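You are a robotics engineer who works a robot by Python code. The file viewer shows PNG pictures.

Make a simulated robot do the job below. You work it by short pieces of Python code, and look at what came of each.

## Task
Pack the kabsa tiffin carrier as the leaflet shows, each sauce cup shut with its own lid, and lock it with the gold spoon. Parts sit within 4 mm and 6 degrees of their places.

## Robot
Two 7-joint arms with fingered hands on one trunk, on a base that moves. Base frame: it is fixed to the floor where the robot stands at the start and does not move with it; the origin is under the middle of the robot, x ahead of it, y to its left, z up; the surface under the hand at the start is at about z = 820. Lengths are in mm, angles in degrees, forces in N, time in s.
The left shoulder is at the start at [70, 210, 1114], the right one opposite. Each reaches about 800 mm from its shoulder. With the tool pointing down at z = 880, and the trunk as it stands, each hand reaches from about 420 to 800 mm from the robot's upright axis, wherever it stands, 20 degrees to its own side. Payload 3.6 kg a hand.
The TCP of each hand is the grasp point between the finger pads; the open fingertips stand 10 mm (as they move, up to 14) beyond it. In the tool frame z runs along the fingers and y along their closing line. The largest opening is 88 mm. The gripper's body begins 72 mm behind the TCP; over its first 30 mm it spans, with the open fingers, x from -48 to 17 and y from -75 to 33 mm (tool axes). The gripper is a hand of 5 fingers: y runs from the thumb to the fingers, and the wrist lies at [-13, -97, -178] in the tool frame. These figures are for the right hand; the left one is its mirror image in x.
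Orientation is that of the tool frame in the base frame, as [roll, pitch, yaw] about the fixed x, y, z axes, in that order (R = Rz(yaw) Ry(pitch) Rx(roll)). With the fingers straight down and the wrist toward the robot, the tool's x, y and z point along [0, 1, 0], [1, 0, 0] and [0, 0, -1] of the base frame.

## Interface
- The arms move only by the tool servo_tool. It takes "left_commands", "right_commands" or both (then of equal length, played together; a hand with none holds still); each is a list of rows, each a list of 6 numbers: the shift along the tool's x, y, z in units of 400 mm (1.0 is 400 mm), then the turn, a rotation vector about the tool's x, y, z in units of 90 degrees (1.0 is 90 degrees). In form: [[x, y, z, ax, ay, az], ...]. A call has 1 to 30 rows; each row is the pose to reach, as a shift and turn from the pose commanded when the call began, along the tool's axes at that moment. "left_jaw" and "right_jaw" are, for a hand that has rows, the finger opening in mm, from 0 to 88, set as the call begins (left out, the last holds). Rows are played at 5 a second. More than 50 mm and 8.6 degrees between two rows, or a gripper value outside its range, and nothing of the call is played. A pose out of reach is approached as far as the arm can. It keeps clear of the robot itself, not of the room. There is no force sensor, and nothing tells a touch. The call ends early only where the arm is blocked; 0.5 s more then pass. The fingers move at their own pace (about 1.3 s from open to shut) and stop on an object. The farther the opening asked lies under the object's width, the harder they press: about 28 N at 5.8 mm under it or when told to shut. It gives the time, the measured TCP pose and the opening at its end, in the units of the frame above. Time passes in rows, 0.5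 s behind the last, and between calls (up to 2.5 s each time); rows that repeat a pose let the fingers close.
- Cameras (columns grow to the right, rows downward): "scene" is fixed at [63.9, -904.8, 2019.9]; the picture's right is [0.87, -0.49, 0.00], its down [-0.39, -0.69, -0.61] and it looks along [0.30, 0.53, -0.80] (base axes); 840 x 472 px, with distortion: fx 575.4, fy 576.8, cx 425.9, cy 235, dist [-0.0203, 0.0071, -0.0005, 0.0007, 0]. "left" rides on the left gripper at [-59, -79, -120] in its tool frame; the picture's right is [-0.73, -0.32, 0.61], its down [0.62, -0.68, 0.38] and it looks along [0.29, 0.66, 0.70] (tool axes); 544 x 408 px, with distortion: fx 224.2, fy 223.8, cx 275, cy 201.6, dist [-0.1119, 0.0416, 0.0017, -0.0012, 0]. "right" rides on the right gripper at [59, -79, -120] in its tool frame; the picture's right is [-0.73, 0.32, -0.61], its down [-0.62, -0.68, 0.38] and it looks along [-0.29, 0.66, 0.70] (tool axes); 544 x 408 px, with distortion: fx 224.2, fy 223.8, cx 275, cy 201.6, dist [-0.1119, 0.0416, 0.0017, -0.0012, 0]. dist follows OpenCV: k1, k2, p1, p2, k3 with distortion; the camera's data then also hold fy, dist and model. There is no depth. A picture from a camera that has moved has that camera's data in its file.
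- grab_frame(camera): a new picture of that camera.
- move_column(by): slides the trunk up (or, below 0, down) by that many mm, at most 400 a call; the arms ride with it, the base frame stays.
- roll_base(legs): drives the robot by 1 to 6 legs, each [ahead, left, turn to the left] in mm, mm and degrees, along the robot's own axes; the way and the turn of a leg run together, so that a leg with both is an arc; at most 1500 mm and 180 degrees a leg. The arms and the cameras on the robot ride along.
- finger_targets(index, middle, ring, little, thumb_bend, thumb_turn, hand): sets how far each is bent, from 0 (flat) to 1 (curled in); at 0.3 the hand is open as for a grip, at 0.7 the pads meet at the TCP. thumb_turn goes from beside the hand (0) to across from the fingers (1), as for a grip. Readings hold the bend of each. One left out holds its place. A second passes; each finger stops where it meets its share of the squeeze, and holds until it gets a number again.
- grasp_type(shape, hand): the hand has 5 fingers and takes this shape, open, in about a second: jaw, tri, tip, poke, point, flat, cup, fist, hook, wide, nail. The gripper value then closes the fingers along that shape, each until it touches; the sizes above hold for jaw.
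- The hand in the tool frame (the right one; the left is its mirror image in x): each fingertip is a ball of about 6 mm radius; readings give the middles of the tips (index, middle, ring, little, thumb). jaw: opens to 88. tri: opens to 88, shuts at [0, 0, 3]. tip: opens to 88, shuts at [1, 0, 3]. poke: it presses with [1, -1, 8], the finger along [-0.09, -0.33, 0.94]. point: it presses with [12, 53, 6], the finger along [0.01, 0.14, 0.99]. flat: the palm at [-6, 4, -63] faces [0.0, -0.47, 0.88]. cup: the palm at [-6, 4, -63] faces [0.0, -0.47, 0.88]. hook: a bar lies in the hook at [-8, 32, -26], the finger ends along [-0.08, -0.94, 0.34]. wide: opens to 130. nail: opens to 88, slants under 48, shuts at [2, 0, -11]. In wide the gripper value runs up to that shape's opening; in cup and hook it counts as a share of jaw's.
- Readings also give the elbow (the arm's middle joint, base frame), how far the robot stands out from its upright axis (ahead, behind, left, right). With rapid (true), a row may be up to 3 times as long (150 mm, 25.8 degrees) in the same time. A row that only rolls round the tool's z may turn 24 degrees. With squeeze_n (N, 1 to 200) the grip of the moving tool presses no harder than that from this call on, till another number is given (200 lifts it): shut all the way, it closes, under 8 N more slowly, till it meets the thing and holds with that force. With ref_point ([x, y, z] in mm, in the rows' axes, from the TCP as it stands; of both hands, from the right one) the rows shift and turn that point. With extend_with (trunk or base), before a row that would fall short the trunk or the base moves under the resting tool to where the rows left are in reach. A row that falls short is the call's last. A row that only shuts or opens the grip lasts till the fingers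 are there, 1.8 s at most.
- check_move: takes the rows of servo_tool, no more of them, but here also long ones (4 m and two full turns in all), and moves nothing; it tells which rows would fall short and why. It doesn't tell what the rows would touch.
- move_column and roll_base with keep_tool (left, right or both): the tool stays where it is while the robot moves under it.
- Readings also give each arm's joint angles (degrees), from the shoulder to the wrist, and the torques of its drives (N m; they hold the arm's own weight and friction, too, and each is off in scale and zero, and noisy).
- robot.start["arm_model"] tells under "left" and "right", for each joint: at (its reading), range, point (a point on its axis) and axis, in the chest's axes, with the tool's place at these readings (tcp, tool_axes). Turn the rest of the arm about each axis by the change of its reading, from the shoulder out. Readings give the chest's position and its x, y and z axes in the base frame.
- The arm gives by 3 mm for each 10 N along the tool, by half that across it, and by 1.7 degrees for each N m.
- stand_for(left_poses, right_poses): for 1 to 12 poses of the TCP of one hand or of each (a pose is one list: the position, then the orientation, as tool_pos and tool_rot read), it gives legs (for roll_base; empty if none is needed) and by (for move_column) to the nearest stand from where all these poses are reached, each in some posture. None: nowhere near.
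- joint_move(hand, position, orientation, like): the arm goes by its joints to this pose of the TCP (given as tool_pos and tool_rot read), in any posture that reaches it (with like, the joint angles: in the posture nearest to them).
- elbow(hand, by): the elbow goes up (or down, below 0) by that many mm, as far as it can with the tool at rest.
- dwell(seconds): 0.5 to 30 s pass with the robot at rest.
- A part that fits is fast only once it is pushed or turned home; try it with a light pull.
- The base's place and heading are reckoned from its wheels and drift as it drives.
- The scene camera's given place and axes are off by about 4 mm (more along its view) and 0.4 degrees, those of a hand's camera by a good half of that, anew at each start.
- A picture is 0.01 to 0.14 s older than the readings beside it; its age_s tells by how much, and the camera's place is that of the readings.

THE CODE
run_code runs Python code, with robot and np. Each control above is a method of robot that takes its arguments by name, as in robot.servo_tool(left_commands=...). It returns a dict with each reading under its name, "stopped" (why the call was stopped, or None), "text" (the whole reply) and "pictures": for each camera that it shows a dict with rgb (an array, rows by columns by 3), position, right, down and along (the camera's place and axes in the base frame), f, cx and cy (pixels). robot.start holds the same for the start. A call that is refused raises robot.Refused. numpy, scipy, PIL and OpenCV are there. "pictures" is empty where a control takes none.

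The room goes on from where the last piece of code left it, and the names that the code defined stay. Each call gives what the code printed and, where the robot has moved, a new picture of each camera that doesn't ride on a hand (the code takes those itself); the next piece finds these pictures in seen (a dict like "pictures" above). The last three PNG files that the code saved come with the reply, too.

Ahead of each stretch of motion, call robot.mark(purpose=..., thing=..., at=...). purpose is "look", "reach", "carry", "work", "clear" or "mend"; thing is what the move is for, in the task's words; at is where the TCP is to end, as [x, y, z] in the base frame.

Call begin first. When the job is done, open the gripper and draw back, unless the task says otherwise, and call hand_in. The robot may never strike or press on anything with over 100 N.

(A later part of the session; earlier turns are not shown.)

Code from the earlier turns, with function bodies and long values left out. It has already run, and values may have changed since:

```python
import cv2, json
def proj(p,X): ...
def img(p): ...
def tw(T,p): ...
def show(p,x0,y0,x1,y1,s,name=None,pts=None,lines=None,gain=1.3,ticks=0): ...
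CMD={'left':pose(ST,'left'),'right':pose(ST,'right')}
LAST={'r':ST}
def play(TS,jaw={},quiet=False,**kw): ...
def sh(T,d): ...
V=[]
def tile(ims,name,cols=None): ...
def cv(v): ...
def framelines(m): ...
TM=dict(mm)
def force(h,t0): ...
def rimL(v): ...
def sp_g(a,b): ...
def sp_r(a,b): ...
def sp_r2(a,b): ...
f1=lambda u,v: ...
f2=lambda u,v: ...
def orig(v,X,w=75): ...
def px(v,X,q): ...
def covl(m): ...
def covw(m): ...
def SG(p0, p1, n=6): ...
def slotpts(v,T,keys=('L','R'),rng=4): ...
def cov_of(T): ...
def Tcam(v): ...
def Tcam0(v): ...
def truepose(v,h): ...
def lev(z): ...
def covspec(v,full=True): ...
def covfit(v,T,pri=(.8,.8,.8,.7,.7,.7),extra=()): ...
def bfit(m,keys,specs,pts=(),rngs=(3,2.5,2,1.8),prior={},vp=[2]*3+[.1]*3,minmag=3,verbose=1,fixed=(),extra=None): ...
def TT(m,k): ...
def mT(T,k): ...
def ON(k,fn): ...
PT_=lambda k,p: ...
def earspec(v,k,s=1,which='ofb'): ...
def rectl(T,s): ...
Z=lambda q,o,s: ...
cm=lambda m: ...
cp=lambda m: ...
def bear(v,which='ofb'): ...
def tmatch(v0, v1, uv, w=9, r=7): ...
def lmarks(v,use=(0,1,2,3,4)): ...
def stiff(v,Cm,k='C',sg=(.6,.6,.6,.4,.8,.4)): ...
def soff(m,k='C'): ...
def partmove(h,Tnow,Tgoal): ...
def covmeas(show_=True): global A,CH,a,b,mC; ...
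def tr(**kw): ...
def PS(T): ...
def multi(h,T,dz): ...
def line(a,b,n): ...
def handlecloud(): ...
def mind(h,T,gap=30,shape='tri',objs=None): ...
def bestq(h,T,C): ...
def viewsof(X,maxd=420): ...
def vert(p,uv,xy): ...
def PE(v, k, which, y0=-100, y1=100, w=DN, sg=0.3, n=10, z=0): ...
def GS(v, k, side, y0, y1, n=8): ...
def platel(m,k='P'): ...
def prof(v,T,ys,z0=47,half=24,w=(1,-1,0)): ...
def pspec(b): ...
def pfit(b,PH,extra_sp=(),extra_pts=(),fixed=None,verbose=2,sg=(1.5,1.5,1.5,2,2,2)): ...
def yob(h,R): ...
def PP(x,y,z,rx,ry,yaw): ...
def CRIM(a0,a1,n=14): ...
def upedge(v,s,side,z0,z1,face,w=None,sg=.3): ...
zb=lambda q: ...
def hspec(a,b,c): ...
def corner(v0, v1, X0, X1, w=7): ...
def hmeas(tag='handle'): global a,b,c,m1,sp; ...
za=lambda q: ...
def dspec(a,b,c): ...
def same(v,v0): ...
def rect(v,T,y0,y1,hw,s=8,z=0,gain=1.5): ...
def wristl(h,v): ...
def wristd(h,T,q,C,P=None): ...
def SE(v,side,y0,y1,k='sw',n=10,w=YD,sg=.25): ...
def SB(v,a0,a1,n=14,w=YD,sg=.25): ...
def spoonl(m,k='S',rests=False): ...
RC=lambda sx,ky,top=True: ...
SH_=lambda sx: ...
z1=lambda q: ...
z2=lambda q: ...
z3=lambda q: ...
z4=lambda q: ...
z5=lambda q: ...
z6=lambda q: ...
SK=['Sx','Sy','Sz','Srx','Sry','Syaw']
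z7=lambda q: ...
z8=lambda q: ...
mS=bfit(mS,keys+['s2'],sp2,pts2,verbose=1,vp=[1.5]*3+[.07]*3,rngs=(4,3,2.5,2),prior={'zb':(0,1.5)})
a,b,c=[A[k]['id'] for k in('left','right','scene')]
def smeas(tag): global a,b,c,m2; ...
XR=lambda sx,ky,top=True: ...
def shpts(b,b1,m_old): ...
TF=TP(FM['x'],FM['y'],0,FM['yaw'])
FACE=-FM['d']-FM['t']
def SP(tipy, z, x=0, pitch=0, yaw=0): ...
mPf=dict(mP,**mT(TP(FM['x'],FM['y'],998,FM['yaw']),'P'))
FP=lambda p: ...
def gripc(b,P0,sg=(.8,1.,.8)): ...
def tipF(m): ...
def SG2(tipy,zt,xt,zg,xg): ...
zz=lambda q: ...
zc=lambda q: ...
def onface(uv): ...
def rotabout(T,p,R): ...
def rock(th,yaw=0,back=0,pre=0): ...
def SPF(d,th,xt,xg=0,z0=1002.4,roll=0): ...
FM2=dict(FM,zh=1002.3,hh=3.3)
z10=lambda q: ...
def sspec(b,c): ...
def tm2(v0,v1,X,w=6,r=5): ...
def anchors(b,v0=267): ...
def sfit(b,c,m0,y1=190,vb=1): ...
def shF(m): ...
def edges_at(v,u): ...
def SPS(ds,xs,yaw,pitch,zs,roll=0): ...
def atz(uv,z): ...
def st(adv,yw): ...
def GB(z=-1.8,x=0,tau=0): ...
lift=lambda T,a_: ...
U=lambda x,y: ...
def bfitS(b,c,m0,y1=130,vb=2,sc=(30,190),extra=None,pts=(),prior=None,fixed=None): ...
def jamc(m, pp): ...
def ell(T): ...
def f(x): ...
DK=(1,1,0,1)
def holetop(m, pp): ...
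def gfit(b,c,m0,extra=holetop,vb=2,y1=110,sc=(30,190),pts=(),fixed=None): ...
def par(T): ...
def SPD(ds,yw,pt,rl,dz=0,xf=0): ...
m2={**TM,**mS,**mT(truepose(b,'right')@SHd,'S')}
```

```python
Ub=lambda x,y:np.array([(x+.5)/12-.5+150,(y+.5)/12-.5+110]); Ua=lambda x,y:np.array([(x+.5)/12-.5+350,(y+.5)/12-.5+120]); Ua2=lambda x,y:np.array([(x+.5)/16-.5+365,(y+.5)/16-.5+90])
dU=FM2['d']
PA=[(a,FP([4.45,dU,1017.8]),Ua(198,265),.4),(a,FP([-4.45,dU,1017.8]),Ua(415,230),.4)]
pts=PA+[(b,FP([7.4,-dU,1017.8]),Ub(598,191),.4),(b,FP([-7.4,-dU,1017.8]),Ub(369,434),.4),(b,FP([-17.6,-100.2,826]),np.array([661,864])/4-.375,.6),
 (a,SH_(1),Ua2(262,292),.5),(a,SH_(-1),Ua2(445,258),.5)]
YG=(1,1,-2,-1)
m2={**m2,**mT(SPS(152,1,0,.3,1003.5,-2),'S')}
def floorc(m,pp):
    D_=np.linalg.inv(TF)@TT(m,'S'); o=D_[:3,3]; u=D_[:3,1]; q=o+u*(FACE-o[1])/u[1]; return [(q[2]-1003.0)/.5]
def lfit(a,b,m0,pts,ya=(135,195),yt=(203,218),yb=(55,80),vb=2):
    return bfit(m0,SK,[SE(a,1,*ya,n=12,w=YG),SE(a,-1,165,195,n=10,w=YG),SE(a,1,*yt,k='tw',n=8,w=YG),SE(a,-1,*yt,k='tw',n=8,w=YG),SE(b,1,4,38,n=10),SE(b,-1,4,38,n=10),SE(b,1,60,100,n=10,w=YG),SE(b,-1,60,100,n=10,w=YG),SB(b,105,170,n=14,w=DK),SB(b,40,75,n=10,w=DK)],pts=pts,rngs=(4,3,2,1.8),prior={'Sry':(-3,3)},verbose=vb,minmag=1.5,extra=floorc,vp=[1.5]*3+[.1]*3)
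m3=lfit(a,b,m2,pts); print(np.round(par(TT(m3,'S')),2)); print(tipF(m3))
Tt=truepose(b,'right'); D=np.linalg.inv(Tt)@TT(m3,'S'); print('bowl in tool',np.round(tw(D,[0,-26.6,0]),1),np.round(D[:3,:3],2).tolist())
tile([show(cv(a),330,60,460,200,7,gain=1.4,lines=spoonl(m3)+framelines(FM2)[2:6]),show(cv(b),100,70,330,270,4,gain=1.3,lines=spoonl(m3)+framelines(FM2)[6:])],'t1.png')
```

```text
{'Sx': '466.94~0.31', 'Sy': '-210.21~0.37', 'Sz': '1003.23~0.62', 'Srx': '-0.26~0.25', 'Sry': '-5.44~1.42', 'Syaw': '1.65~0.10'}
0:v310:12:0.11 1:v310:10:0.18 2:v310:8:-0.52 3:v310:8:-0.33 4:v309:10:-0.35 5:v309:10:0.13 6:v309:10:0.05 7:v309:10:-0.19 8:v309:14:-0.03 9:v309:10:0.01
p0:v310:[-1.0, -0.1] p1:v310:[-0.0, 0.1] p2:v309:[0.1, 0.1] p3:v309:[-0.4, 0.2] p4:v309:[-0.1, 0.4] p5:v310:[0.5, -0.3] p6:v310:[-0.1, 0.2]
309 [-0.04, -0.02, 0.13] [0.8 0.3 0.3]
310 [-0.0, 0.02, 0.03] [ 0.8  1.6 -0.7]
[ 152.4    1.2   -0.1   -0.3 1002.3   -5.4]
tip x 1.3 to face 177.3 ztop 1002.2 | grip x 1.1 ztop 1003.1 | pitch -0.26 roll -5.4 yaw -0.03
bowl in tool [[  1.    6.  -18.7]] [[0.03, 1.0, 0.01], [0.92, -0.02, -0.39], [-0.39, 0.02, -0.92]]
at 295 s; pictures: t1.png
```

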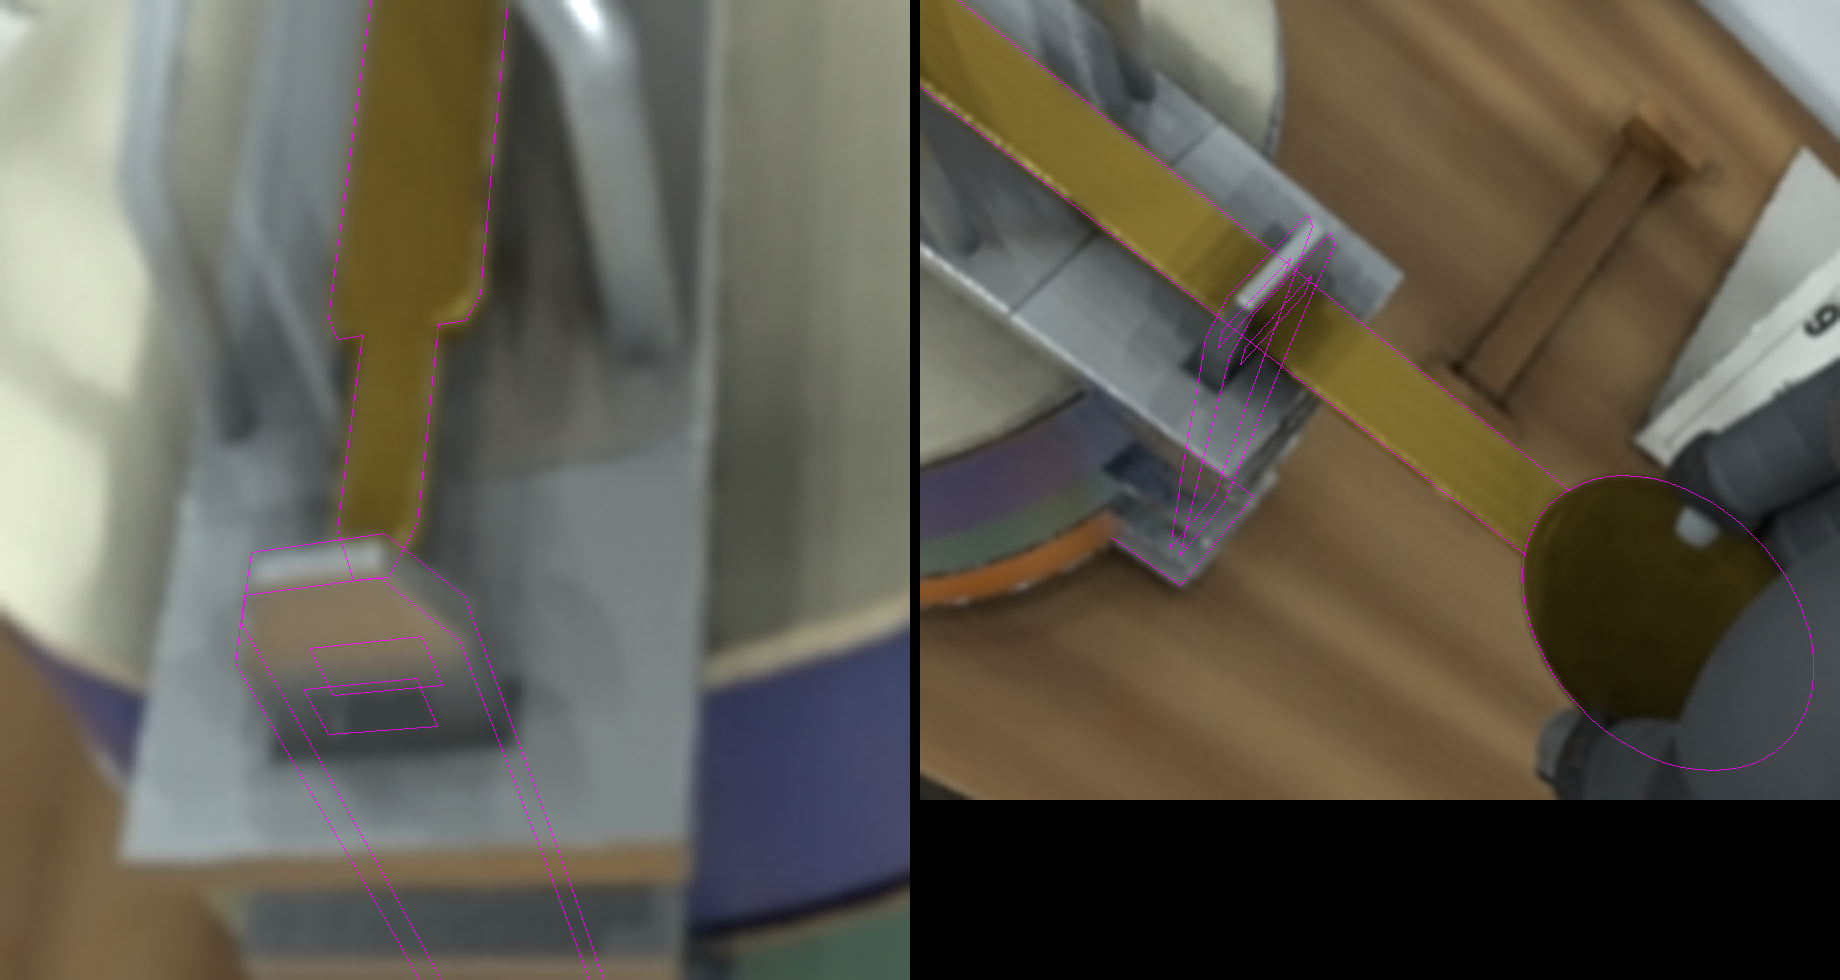

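```python
mA=dict(m3); aA,bA=a,b; MM=np.linalg.inv(TT(m3,'S'))@CMD['right']; SHd=D
x0=par(TT(m3,'S')); x1=par(SPD(158,.33,.48,-2.4,.2,1.0))
W=[SPS(*(x0+(x1-x0)*t))@MM for t in (.35,.75,1)]
print([np.round(T[:3,3]-CMD['right'][:3,3],2).tolist() for T in W])
robot.mark(purpose='work',thing='gold spoon: tip into the left upright',at=[float(x) for x in (SPD(185.5,.3,.4,-2.4,.2,1.0)@MM)[:3,3]])
play({'right':W}); tq4=np.array(LAST['r']['right_joint torques'])
smeas('tip up'); m2={**TM,**mS,**mT(truepose(b,'right')@SHd,'S')}; print(np.round(par(TT(m2,'S')),2))
def follow(v0,v1,X0,X1,w=6,r=5):
    u0=proj(cv(v0),X0)[0]; u1=proj(cv(v1),X1)[0]
    def patch(v,u,h):
        I=img(V[v]).astype(np.float32); g=np.arange(-h*6,h*6+1)/6
        return cv2.remap(I,(u[0]+g[None,:]+0*g[:,None]).astype(np.float32),(u[1]+g[:,None]+0*g[None,:]).astype(np.float32),cv2.INTER_CUBIC,borderMode=cv2.BORDER_REPLICATE)
    M=cv2.matchTemplate(patch(v1,u1,w+r),patch(v0,u0,w),cv2.TM_CCOEFF_NORMED); k=np.unravel_index(M.argmax(),M.shape)
    return u1+[k[1]/6-r,k[0]/6-r],float(M.max())
def lpts(a,b,m):
    o=[]
    for v0,v,X in [(bA,b,[7.4,-dU,1017.8]),(bA,b,[-7.4,-dU,1017.8]),(bA,b,[-17.6,-100.2,826]),(bA,b,[20.5,-103.3,998.4]),(bA,b,[-12,-90,998.4])]:
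        q,s=follow(v0,v,tw(TF,X),tw(TF,X),w=5); print(X,round(s,3),np.round(q-proj(cv(v),tw(TF,X))[0],1))
        if s>.93: o.append((v,FP(X),q,.3))
    for sx in (4.5,-4.5):
        X=[sx,mS['ys'],0]; q,s=follow(aA,a,tw(TT(mA,'S'),X),tw(TT(m,'S'),X),w=5,r=7); print(X,round(s,3))
        if s>.9: o.append((a,PT_('S',X),q,.25))
    return o
def lfit(a,b,m0,pts,vb=2):
    k=par(TT(m0,'S'))[0]-152.4
    return bfit(m0,SK,[SE(a,1,135-k,195,n=12,w=YG),SE(a,-1,165-k,195,n=10,w=YG),SE(b,1,4,38-k,n=10),SE(b,-1,4,38-k,n=10),SE(b,1,60-k,100-k,n=10,w=YG),SE(b,-1,60-k,100-k,n=10,w=YG),SB(b,105,170,n=14,w=DK),SB(b,40,75,n=10,w=DK)],pts=pts,fixed=(a,),rngs=(4,3,2,1.8),prior={'Sry':(m0['Sry'],3)},verbose=vb,minmag=1.5,extra=floorc,vp=[1.5]*3+[.1]*3)
m3=lfit(a,b,m2,lpts(a,b,m2)); print(np.round(par(TT(m3,'S')),2)); print(tipF(m3))
tile([show(cv(a),330,60,460,200,7,gain=1.4,lines=spoonl(m3)+framelines(FM2)[2:6]),show(cv(b),100,70,330,270,4,gain=1.3,lines=spoonl(m3)+framelines(FM2)[6:])],'t1.png')
```

```text
[[-0.22, 2.01, -0.19], [-0.48, 4.32, -0.41], [-0.63, 5.76, -0.54]]
t 295.7 stopped None chest [3.5, -0.7, 1262.0]
  right [ 456.  -232.5  985.7] err [-0.5 -1.1 -0.9] [-0.06, -0.26, -0.19] gap 12.0 q [90.0, 61.0, -105.0, 117.0, 70.0, -68.0, 60.0]
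[ 157.     1.1    0.1    0.1 1002.3   -2.4]
[7.4, np.float64(-92.76572091103877), 1017.8] 0.911 [ 3.  -0.2]
[-7.4, np.float64(-92.76572091103877), 1017.8] 0.991 [1.8 1. ]
[-17.6, -100.2, 826] 0.92 [1.  0.7]
[20.5, -103.3, 998.4] 0.991 [1.5 0.7]
[-12, -90, 998.4] 0.995 [1.7 1.2]
[4.5, 199.3, 0] 0.903
[-4.5, 199.3, 0] 0.944
{'Sx': '467.26~0.24', 'Sy': '-204.82~0.26', 'Sz': '1001.84~0.58', 'Srx': '1.34~0.18', 'Sry': '-3.71~1.19', 'Syaw': '1.95~0.07'}
0:v313:12:0.03 1:v313:10:0.19 2:v312:10:0.06 3:v312:10:0.16 4:v312:10:0.01 5:v312:10:-0.20 6:v312:13:0.02 7:v312:10:-0.01
p0:v312:[-0.0, 0.1] p1:v312:[-0.1, 0.2] p2:v312:[-0.1, -0.2] p3:v313:[-0.4, 0.7] p4:v313:[0.3, -0.3]
312 [-0.03, -0.02, 0.13] [0.7 1.3 0.1]
[ 157.7    0.2    0.4    1.3 1006.5   -3.7]
tip x 0.1 to face 182.6 ztop 1007.1 | grip x 1.3 ztop 1002.5 | pitch 1.34 roll -3.7 yaw 0.28
at 296 s; pictures: scene, t1.png
```

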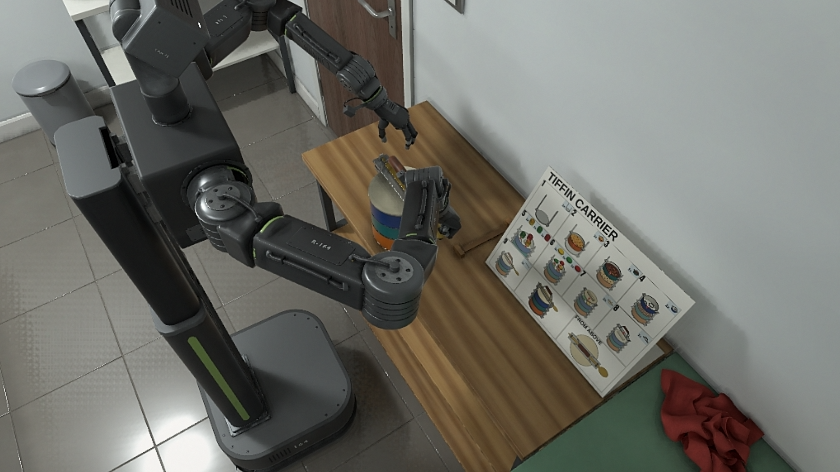

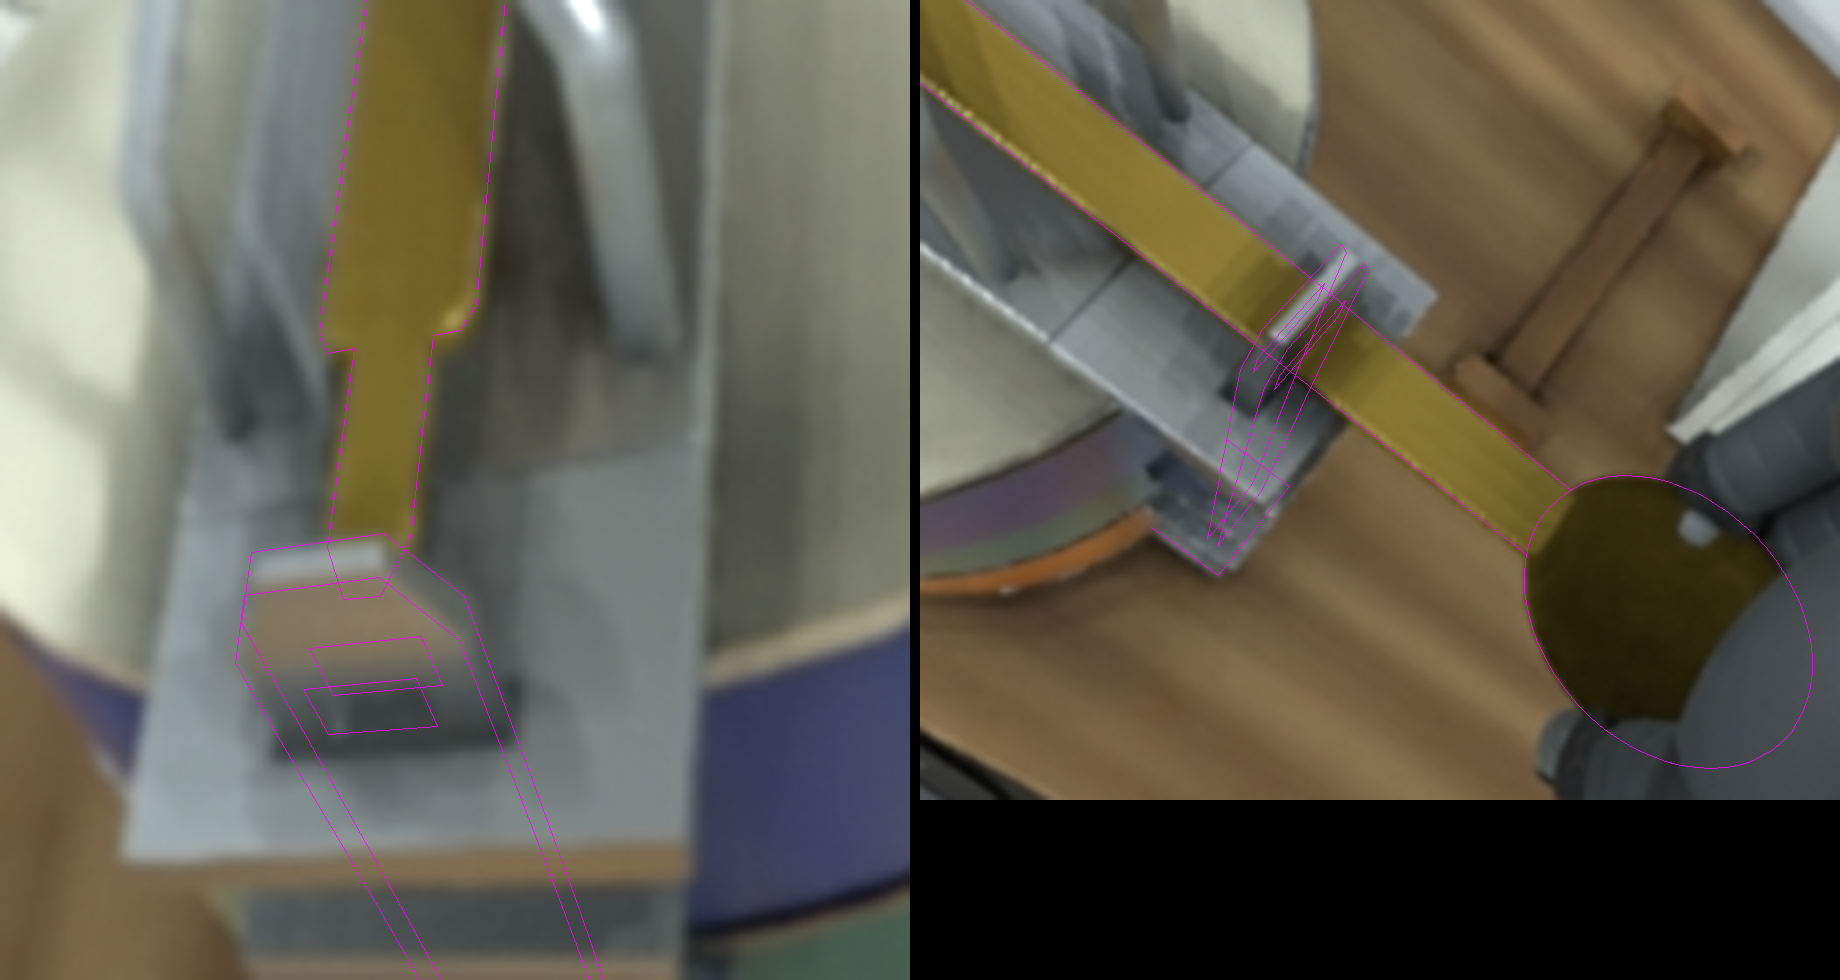

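```python
mB=dict(m3); MM=np.linalg.inv(TT(m3,'S'))@CMD['right']; Tt=truepose(b,'right'); SHd=np.linalg.inv(Tt)@TT(m3,'S')
fy=TF[:3,1]
W=[sh(CMD['right'],0.7*fy+[0,0,.55]),sh(CMD['right'],1.2*fy+[0,0,.9])]
play({'right':W}); tq4=np.array(LAST['r']['right_joint torques'])
smeas('tip up 2'); m2={**TM,**mS,**mT(truepose(b,'right')@SHd,'S')}; print(np.round(par(TT(m2,'S')),2))
m2={**m2,**mT(SPD(159,.3,.6,-3,.3,1),'S')}
m3=lfit(a,b,m2,lpts(a,b,m2)); print(np.round(par(TT(m3,'S')),2)); print(tipF(m3))
tile([show(cv(a),330,60,460,200,7,gain=1.4,lines=spoonl(m3)+framelines(FM2)[2:6]),show(cv(b),100,70,330,270,4,gain=1.3,lines=spoonl(m3)+framelines(FM2)[6:])],'t1.png')
```

```text
t 296.4 stopped None chest [4.0, -0.8, 1262.5]
  right [ 456.2 -232.2  985.9] err [-0.3 -2.  -1.6] [-0.16, -0.26, -0.29] gap 12.0 q [90.0, 61.0, -104.0, 117.0, 70.0, -68.0, 60.0]
[ 157.9    0.9    0.2    1.4 1007.    -3.7]
[7.4, np.float64(-92.76572091103877), 1017.8] 0.893 [ 1.5 -1.3]
[-7.4, np.float64(-92.76572091103877), 1017.8] 0.982 [0. 0.]
[-17.6, -100.2, 826] 0.946 [0.5 0.5]
[20.5, -103.3, 998.4] 0.992 [ 0.3 -0.2]
[-12, -90, 998.4] 0.996 [0.2 0. ]
[4.5, 199.3, 0] 0.903
[-4.5, 199.3, 0] 0.944
{'Sx': '467.29~0.23', 'Sy': '-204.71~0.26', 'Sz': '1001.98~0.58', 'Srx': '1.11~0.18', 'Sry': '-3.77~1.24', 'Syaw': '1.88~0.06'}
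0:v316:12:-0.11 1:v316:10:0.23 2:v315:10:0.11 3:v315:10:0.18 4:v315:10:0.01 5:v315:10:-0.21 6:v315:14:0.04 7:v315:10:-0.03
p0:v315:[0.1, 0.0] p1:v315:[-0.3, -0.3] p2:v315:[-0.2, 0.2] p3:v315:[-0.1, 0.1] p4:v316:[-0.4, 1.0] p5:v316:[0.2, -0.5]
315 [0.02, -0.08, 0.16] [ 0.7  1.2 -0. ]
[ 157.8    0.6    0.3    1.1 1005.8   -3.8]
tip x 0.5 to face 182.8 ztop 1006.3 | grip x 1.4 ztop 1002.6 | pitch 1.11 roll -3.8 yaw 0.21
at 296 s; pictures: scene, t1.png
```

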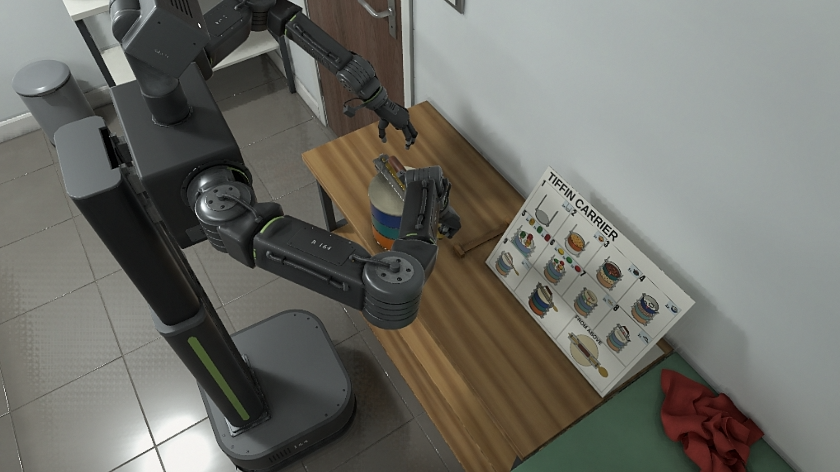

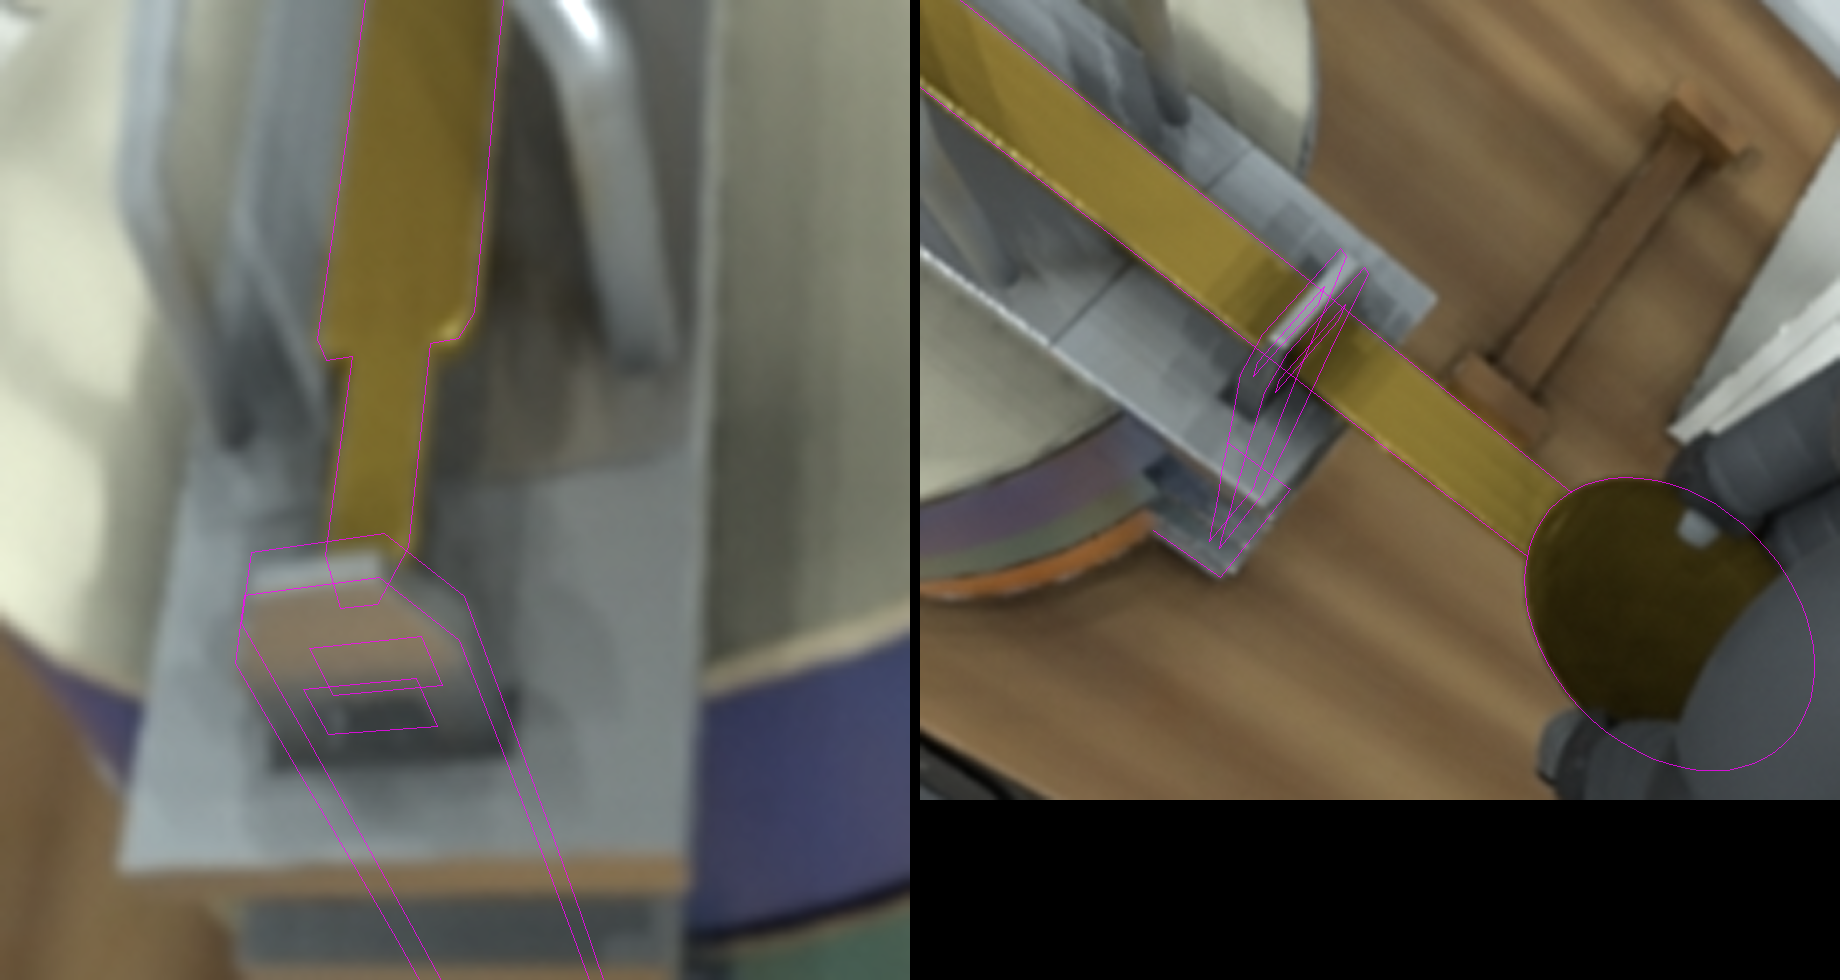

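```python
def lpts(a,b,m):
    o=[]
    for v0,v,X in [(bA,b,[-7.4,-dU,1017.8]),(bA,b,[-17.6,-100.2,826]),(bA,b,[20.5,-103.3,998.4]),(bA,b,[-12,-90,998.4]),(aA,a,[4.45,dU+1,1016.8]),(aA,a,[20.7,104.5,998.4]),(aA,a,[-15,62,1000]),(aA,a,[15,62,1000]),(aA,a,[-18,104,998.4]),(aA,a,[9,96,998.4]),(aA,a,[-9,96,998.4])]:
        q,s=follow(v0,v,tw(TF,X),tw(TF,X),w=5)
        if s>.93: o.append((v,FP(X),q,.3))
    for sx in (4.5,-4.5):
        X=[sx,mS['ys'],0]; q,s=follow(aA,a,tw(TT(mA,'S'),X),tw(TT(m,'S'),X),w=5,r=7)
        if s>.88: o.append((a,PT_('S',X),q,.3))
    return o
def lfit(a,b,m0,pts,vb=1):
    k=par(TT(m0,'S'))[0]-152.4
    return bfit(m0,SK,[SE(a,1,135-k,195,n=12,w=YG),SE(a,-1,165-k,195,n=10,w=YG),SE(b,1,4,38-k,n=10),SE(b,-1,4,38-k,n=10),SE(b,1,60-k,100-k,n=10,w=YG),SE(b,-1,60-k,100-k,n=10,w=YG),SB(b,105,170,n=14,w=DK),SB(b,40,75,n=10,w=DK)],pts=pts,rngs=(4,3,2,1.8),prior={'Sry':(m0['Sry'],3)},verbose=vb,minmag=1.5,extra=floorc,vp=[2]*3+[.1]*3)
m3=lfit(a,b,m3,lpts(a,b,m3)); print('before',tipF(m3))
W=[sh(CMD['right'],0.2*fy+[0,0,.7]),sh(CMD['right'],0.4*fy+[0,0,1.05])]
play({'right':W}); tq4=np.array(LAST['r']['right_joint torques'])
smeas('tip up 3')
m2={**m2,**mT(SPD(158.5,.3,.6,-3,.3,1),'S')}
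m3=lfit(a,b,m2,lpts(a,b,m2),vb=2); print(np.round(par(TT(m3,'S')),2)); print(tipF(m3))
tile([show(cv(a),330,60,460,200,7,gain=1.4,lines=spoonl(m3)+framelines(FM2)[2:6]),show(cv(b),100,70,330,270,4,gain=1.3,lines=spoonl(m3)+framelines(FM2)[6:])],'t1.png')
```

```text
{'Sx': '467.40~0.24', 'Sy': '-204.68~0.26', 'Sz': '1001.76~0.58', 'Srx': '1.43~0.19', 'Sry': '-3.48~1.25', 'Syaw': '2.00~0.07'}
before tip x 0.0 to face 182.8 ztop 1007.4 | grip x 1.4 ztop 1002.5 | pitch 1.43 roll -3.5 yaw 0.33
t 296.8 stopped None chest [4.0, -0.8, 1262.5]
  right [ 456.1 -232.2  986. ] err [-0.3 -2.4 -2.6] [-0.06, -0.16, -0.29] gap 12.0 q [90.0, 61.0, -104.0, 117.0, 70.0, -68.0, 60.0]
{'Sx': '467.41~0.23', 'Sy': '-204.68~0.26', 'Sz': '1001.83~0.58', 'Srx': '1.39~0.19', 'Sry': '-3.31~1.25', 'Syaw': '2.01~0.07'}
0:v319:12:-0.03 1:v319:10:0.25 2:v318:10:0.06 3:v318:10:0.19 4:v318:10:0.03 5:v318:10:-0.14 6:v318:13:0.00 7:v318:9:-0.03
p0:v318:[0.1, 0.1] p1:v318:[-0.3, -0.3] p2:v318:[-0.1, 0.2] p3:v318:[-0.2, 0.1] p4:v319:[-0.1, 0.1] p5:v319:[0.1, -0.0] p6:v319:[-0.2, -0.1] p7:v319:[-0.3, -0.1] p8:v319:[-0.3, -0.0] p9:v319:[0.1, 0.2] p10:v319:[0.2, 0.0] p11:v319:[-0.3, 1.2] p12:v319:[0.1, -0.4]
318 [0.02, -0.08, 0.15] [ 0.9  1.2 -0.3]
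319 [0.02, 0.01, 0.01] [0.6 1.3 0.4]
[ 157.8    0.2    0.4    1.4 1006.7   -3.3]
tip x 0.1 to face 182.8 ztop 1007.3 | grip x 1.5 ztop 1002.6 | pitch 1.39 roll -3.3 yaw 0.33
at 297 s; pictures: scene, t1.png
```

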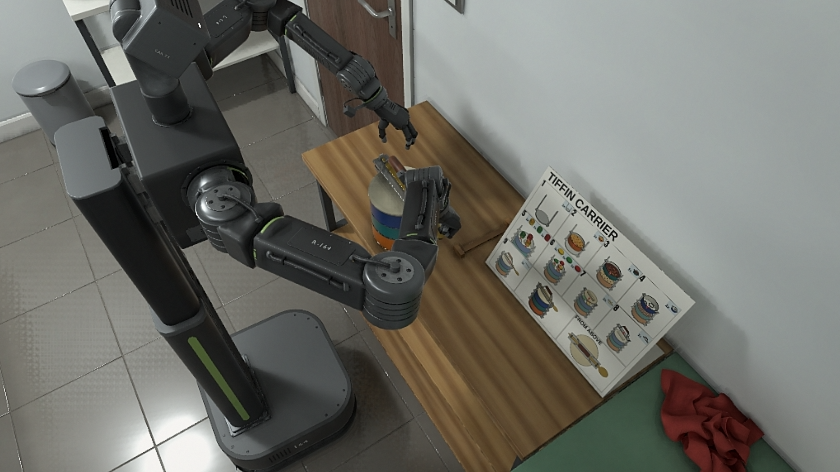

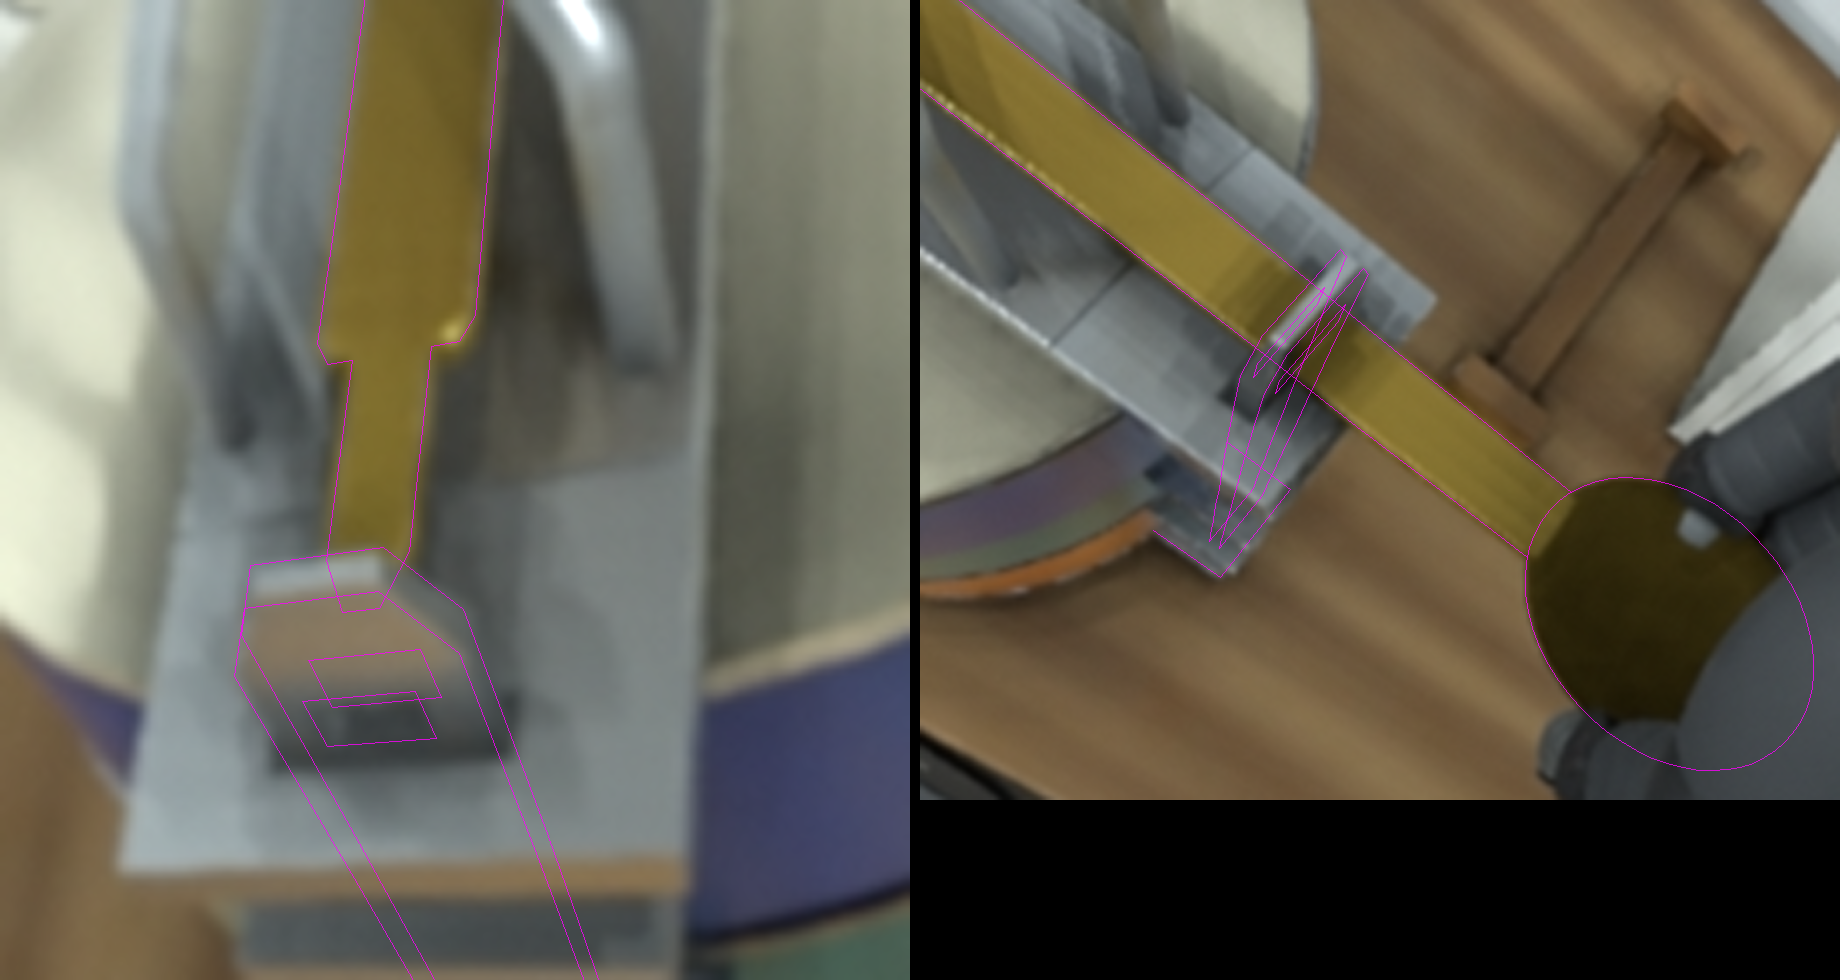

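```python
W=[sh(CMD['right'],1.2*fy+[0,0,-.7]),sh(CMD['right'],2.6*fy+[0,0,-.9]),sh(CMD['right'],4*fy+[0,0,-.9])]
play({'right':W}); print(force('right',tq4))
smeas('tip push')
m2={**m2,**mT(SPD(161.5,.3,.5,-3,.3,1),'S')}
m3=lfit(a,b,m2,lpts(a,b,m2),vb=2); print(np.round(par(TT(m3,'S')),2)); print(tipF(m3))
tile([show(cv(a),330,60,460,200,7,gain=1.4,lines=spoonl(m3)+framelines(FM2)[2:6]),show(cv(a),355,115,415,180,15,gain=1.6)],'t1.png')
```

```text
t 297.8 stopped None chest [3.4, -2.9, 1261.5]
  right [ 455.4 -230.4  986.3] err [-0.9 -4.6 -1.4] [-0.16, -0.16, -0.49] gap 11.9 q [90.0, 61.0, -104.0, 117.0, 69.0, -68.0, 61.0]
(array([-3.2,  5.8,  0.9]), array([-0.6, -1.9,  0.3,  2.8,  0.4,  1. ,  0.1]))
{'Sx': '467.17~0.24', 'Sy': '-204.45~0.27', 'Sz': '1001.94~0.59', 'Srx': '1.35~0.18', 'Sry': '-1.89~1.19', 'Syaw': '1.97~0.07'}
0:v322:11:0.01 1:v322:9:0.14 2:v321:10:0.09 3:v321:10:0.20 4:v321:10:-0.01 5:v321:10:-0.14 6:v321:14:0.06 7:v321:10:0.01
p0:v321:[0.1, 0.1] p1:v321:[-0.1, -0.2] p2:v321:[0.1, 0.2] p3:v321:[-0.4, -0.1] p4:v322:[-0.0, 0.0] p5:v322:[0.0, 0.1] p6:v322:[-0.0, -0.0] p7:v322:[-0.1, -0.0] p8:v322:[-0.1, -0.1] p9:v322:[-0.1, 0.2] p10:v322:[0.1, -0.1] p11:v322:[-0.0, 0.0]
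321 [0.0, -0.04, 0.09] [-0.8 -0.5  1.2]
322 [0.01, 0.01, 0.01] [ 0.4  0.2 -0. ]
[ 158.1    0.3    0.3    1.4 1006.6   -1.9]
tip x 0.1 to face 183.0 ztop 1007.2 | grip x 1.3 ztop 1002.6 | pitch 1.35 roll -1.9 yaw 0.29
at 298 s; pictures: scene, t1.png
```

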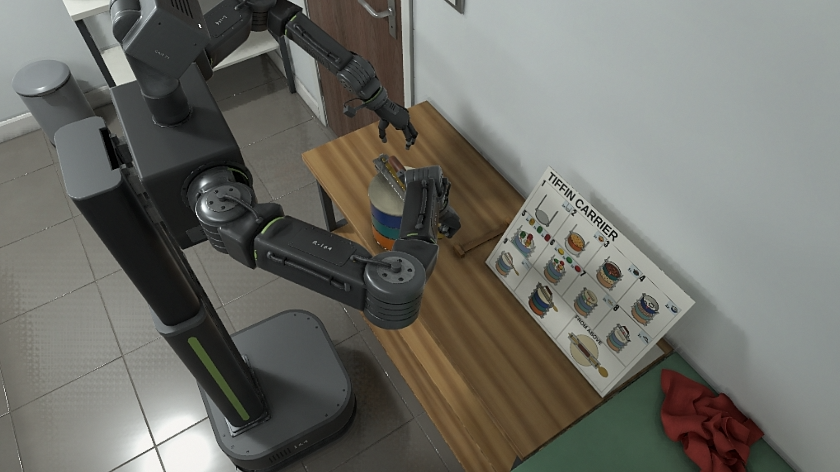

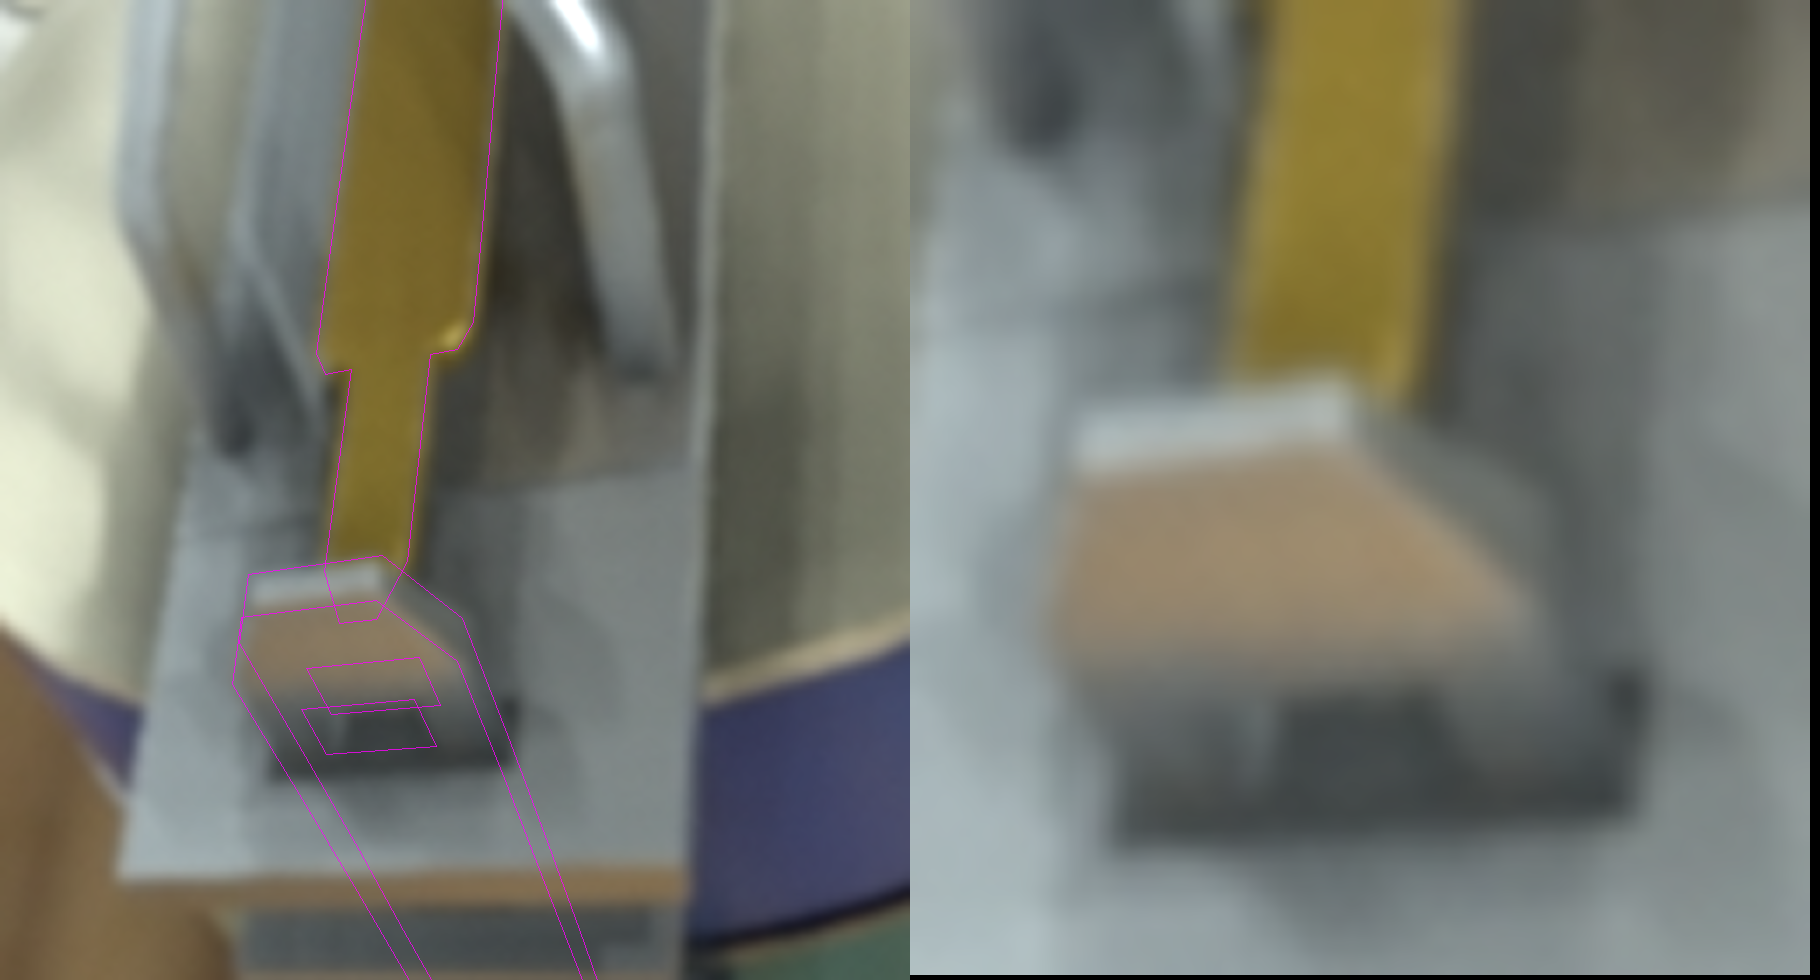

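```python
T0=CMD['right'].copy()
W=[sh(T0,y*fy+[0,0,z]) for y,z in [(-4,.8),(-7.8,2.2),(-8,2.6),(-5.5,2.5),(-3.8,2.0),(-3.3,1.0),(-2.8,.1),(-2.3,-.7)]]
robot.mark(purpose='mend',thing='gold spoon: lower its tip into the left hole',at=[float(x) for x in W[-1][:3,3]])
play({'right':W}); print(force('right',tq4))
smeas('tip rock')
best=None
for ds,pt in [(158,.1),(160,.5),(161.5,.7)]:
    m2={**m2,**mT(SPD(ds,.3,pt,-3,.3,1),'S')}
    m3=lfit(a,b,m2,lpts(a,b,m2),vb=0); print(np.round(par(TT(m3,'S')),2),tipF(m3))
tile([show(cv(a),330,60,460,200,7,gain=1.4,lines=spoonl(m3)+framelines(FM2)[2:6]),show(cv(a),355,115,415,180,15,gain=1.6)],'t1.png')
```

```text
t 299.7 stopped None chest [3.7, -0.7, 1261.9]
  right [ 456.  -229.   987.2] err [-0.4 -0.9  0.2] [-0.26, -0.16, -0.09] gap 11.9 q [90.0, 61.0, -104.0, 117.0, 70.0, -68.0, 60.0]
(array([ 1.5, -3.5, -2.2]), array([-0.6,  1.4, -0.6, -1.4, -0.4, -0.5, -0.1]))
[ 161.7   -0.7    0.6   -0.4 1001.6   -2.8] tip x -0.9 to face 186.7 ztop 1001.4 | grip x 1.0 ztop 1002.8 | pitch -0.42 roll -2.8 yaw 0.58
[ 161.7   -0.7    0.6   -0.4 1001.7   -3.1] tip x -1.0 to face 186.6 ztop 1001.5 | grip x 1.1 ztop 1002.8 | pitch -0.39 roll -3.1 yaw 0.64
[ 161.8   -0.7    0.6   -0.4 1001.7   -2.8] tip x -1.0 to face 186.7 ztop 1001.5 | grip x 1.1 ztop 1002.8 | pitch -0.38 roll -2.8 yaw 0.63
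at 300 s; pictures: scene, t1.png
```

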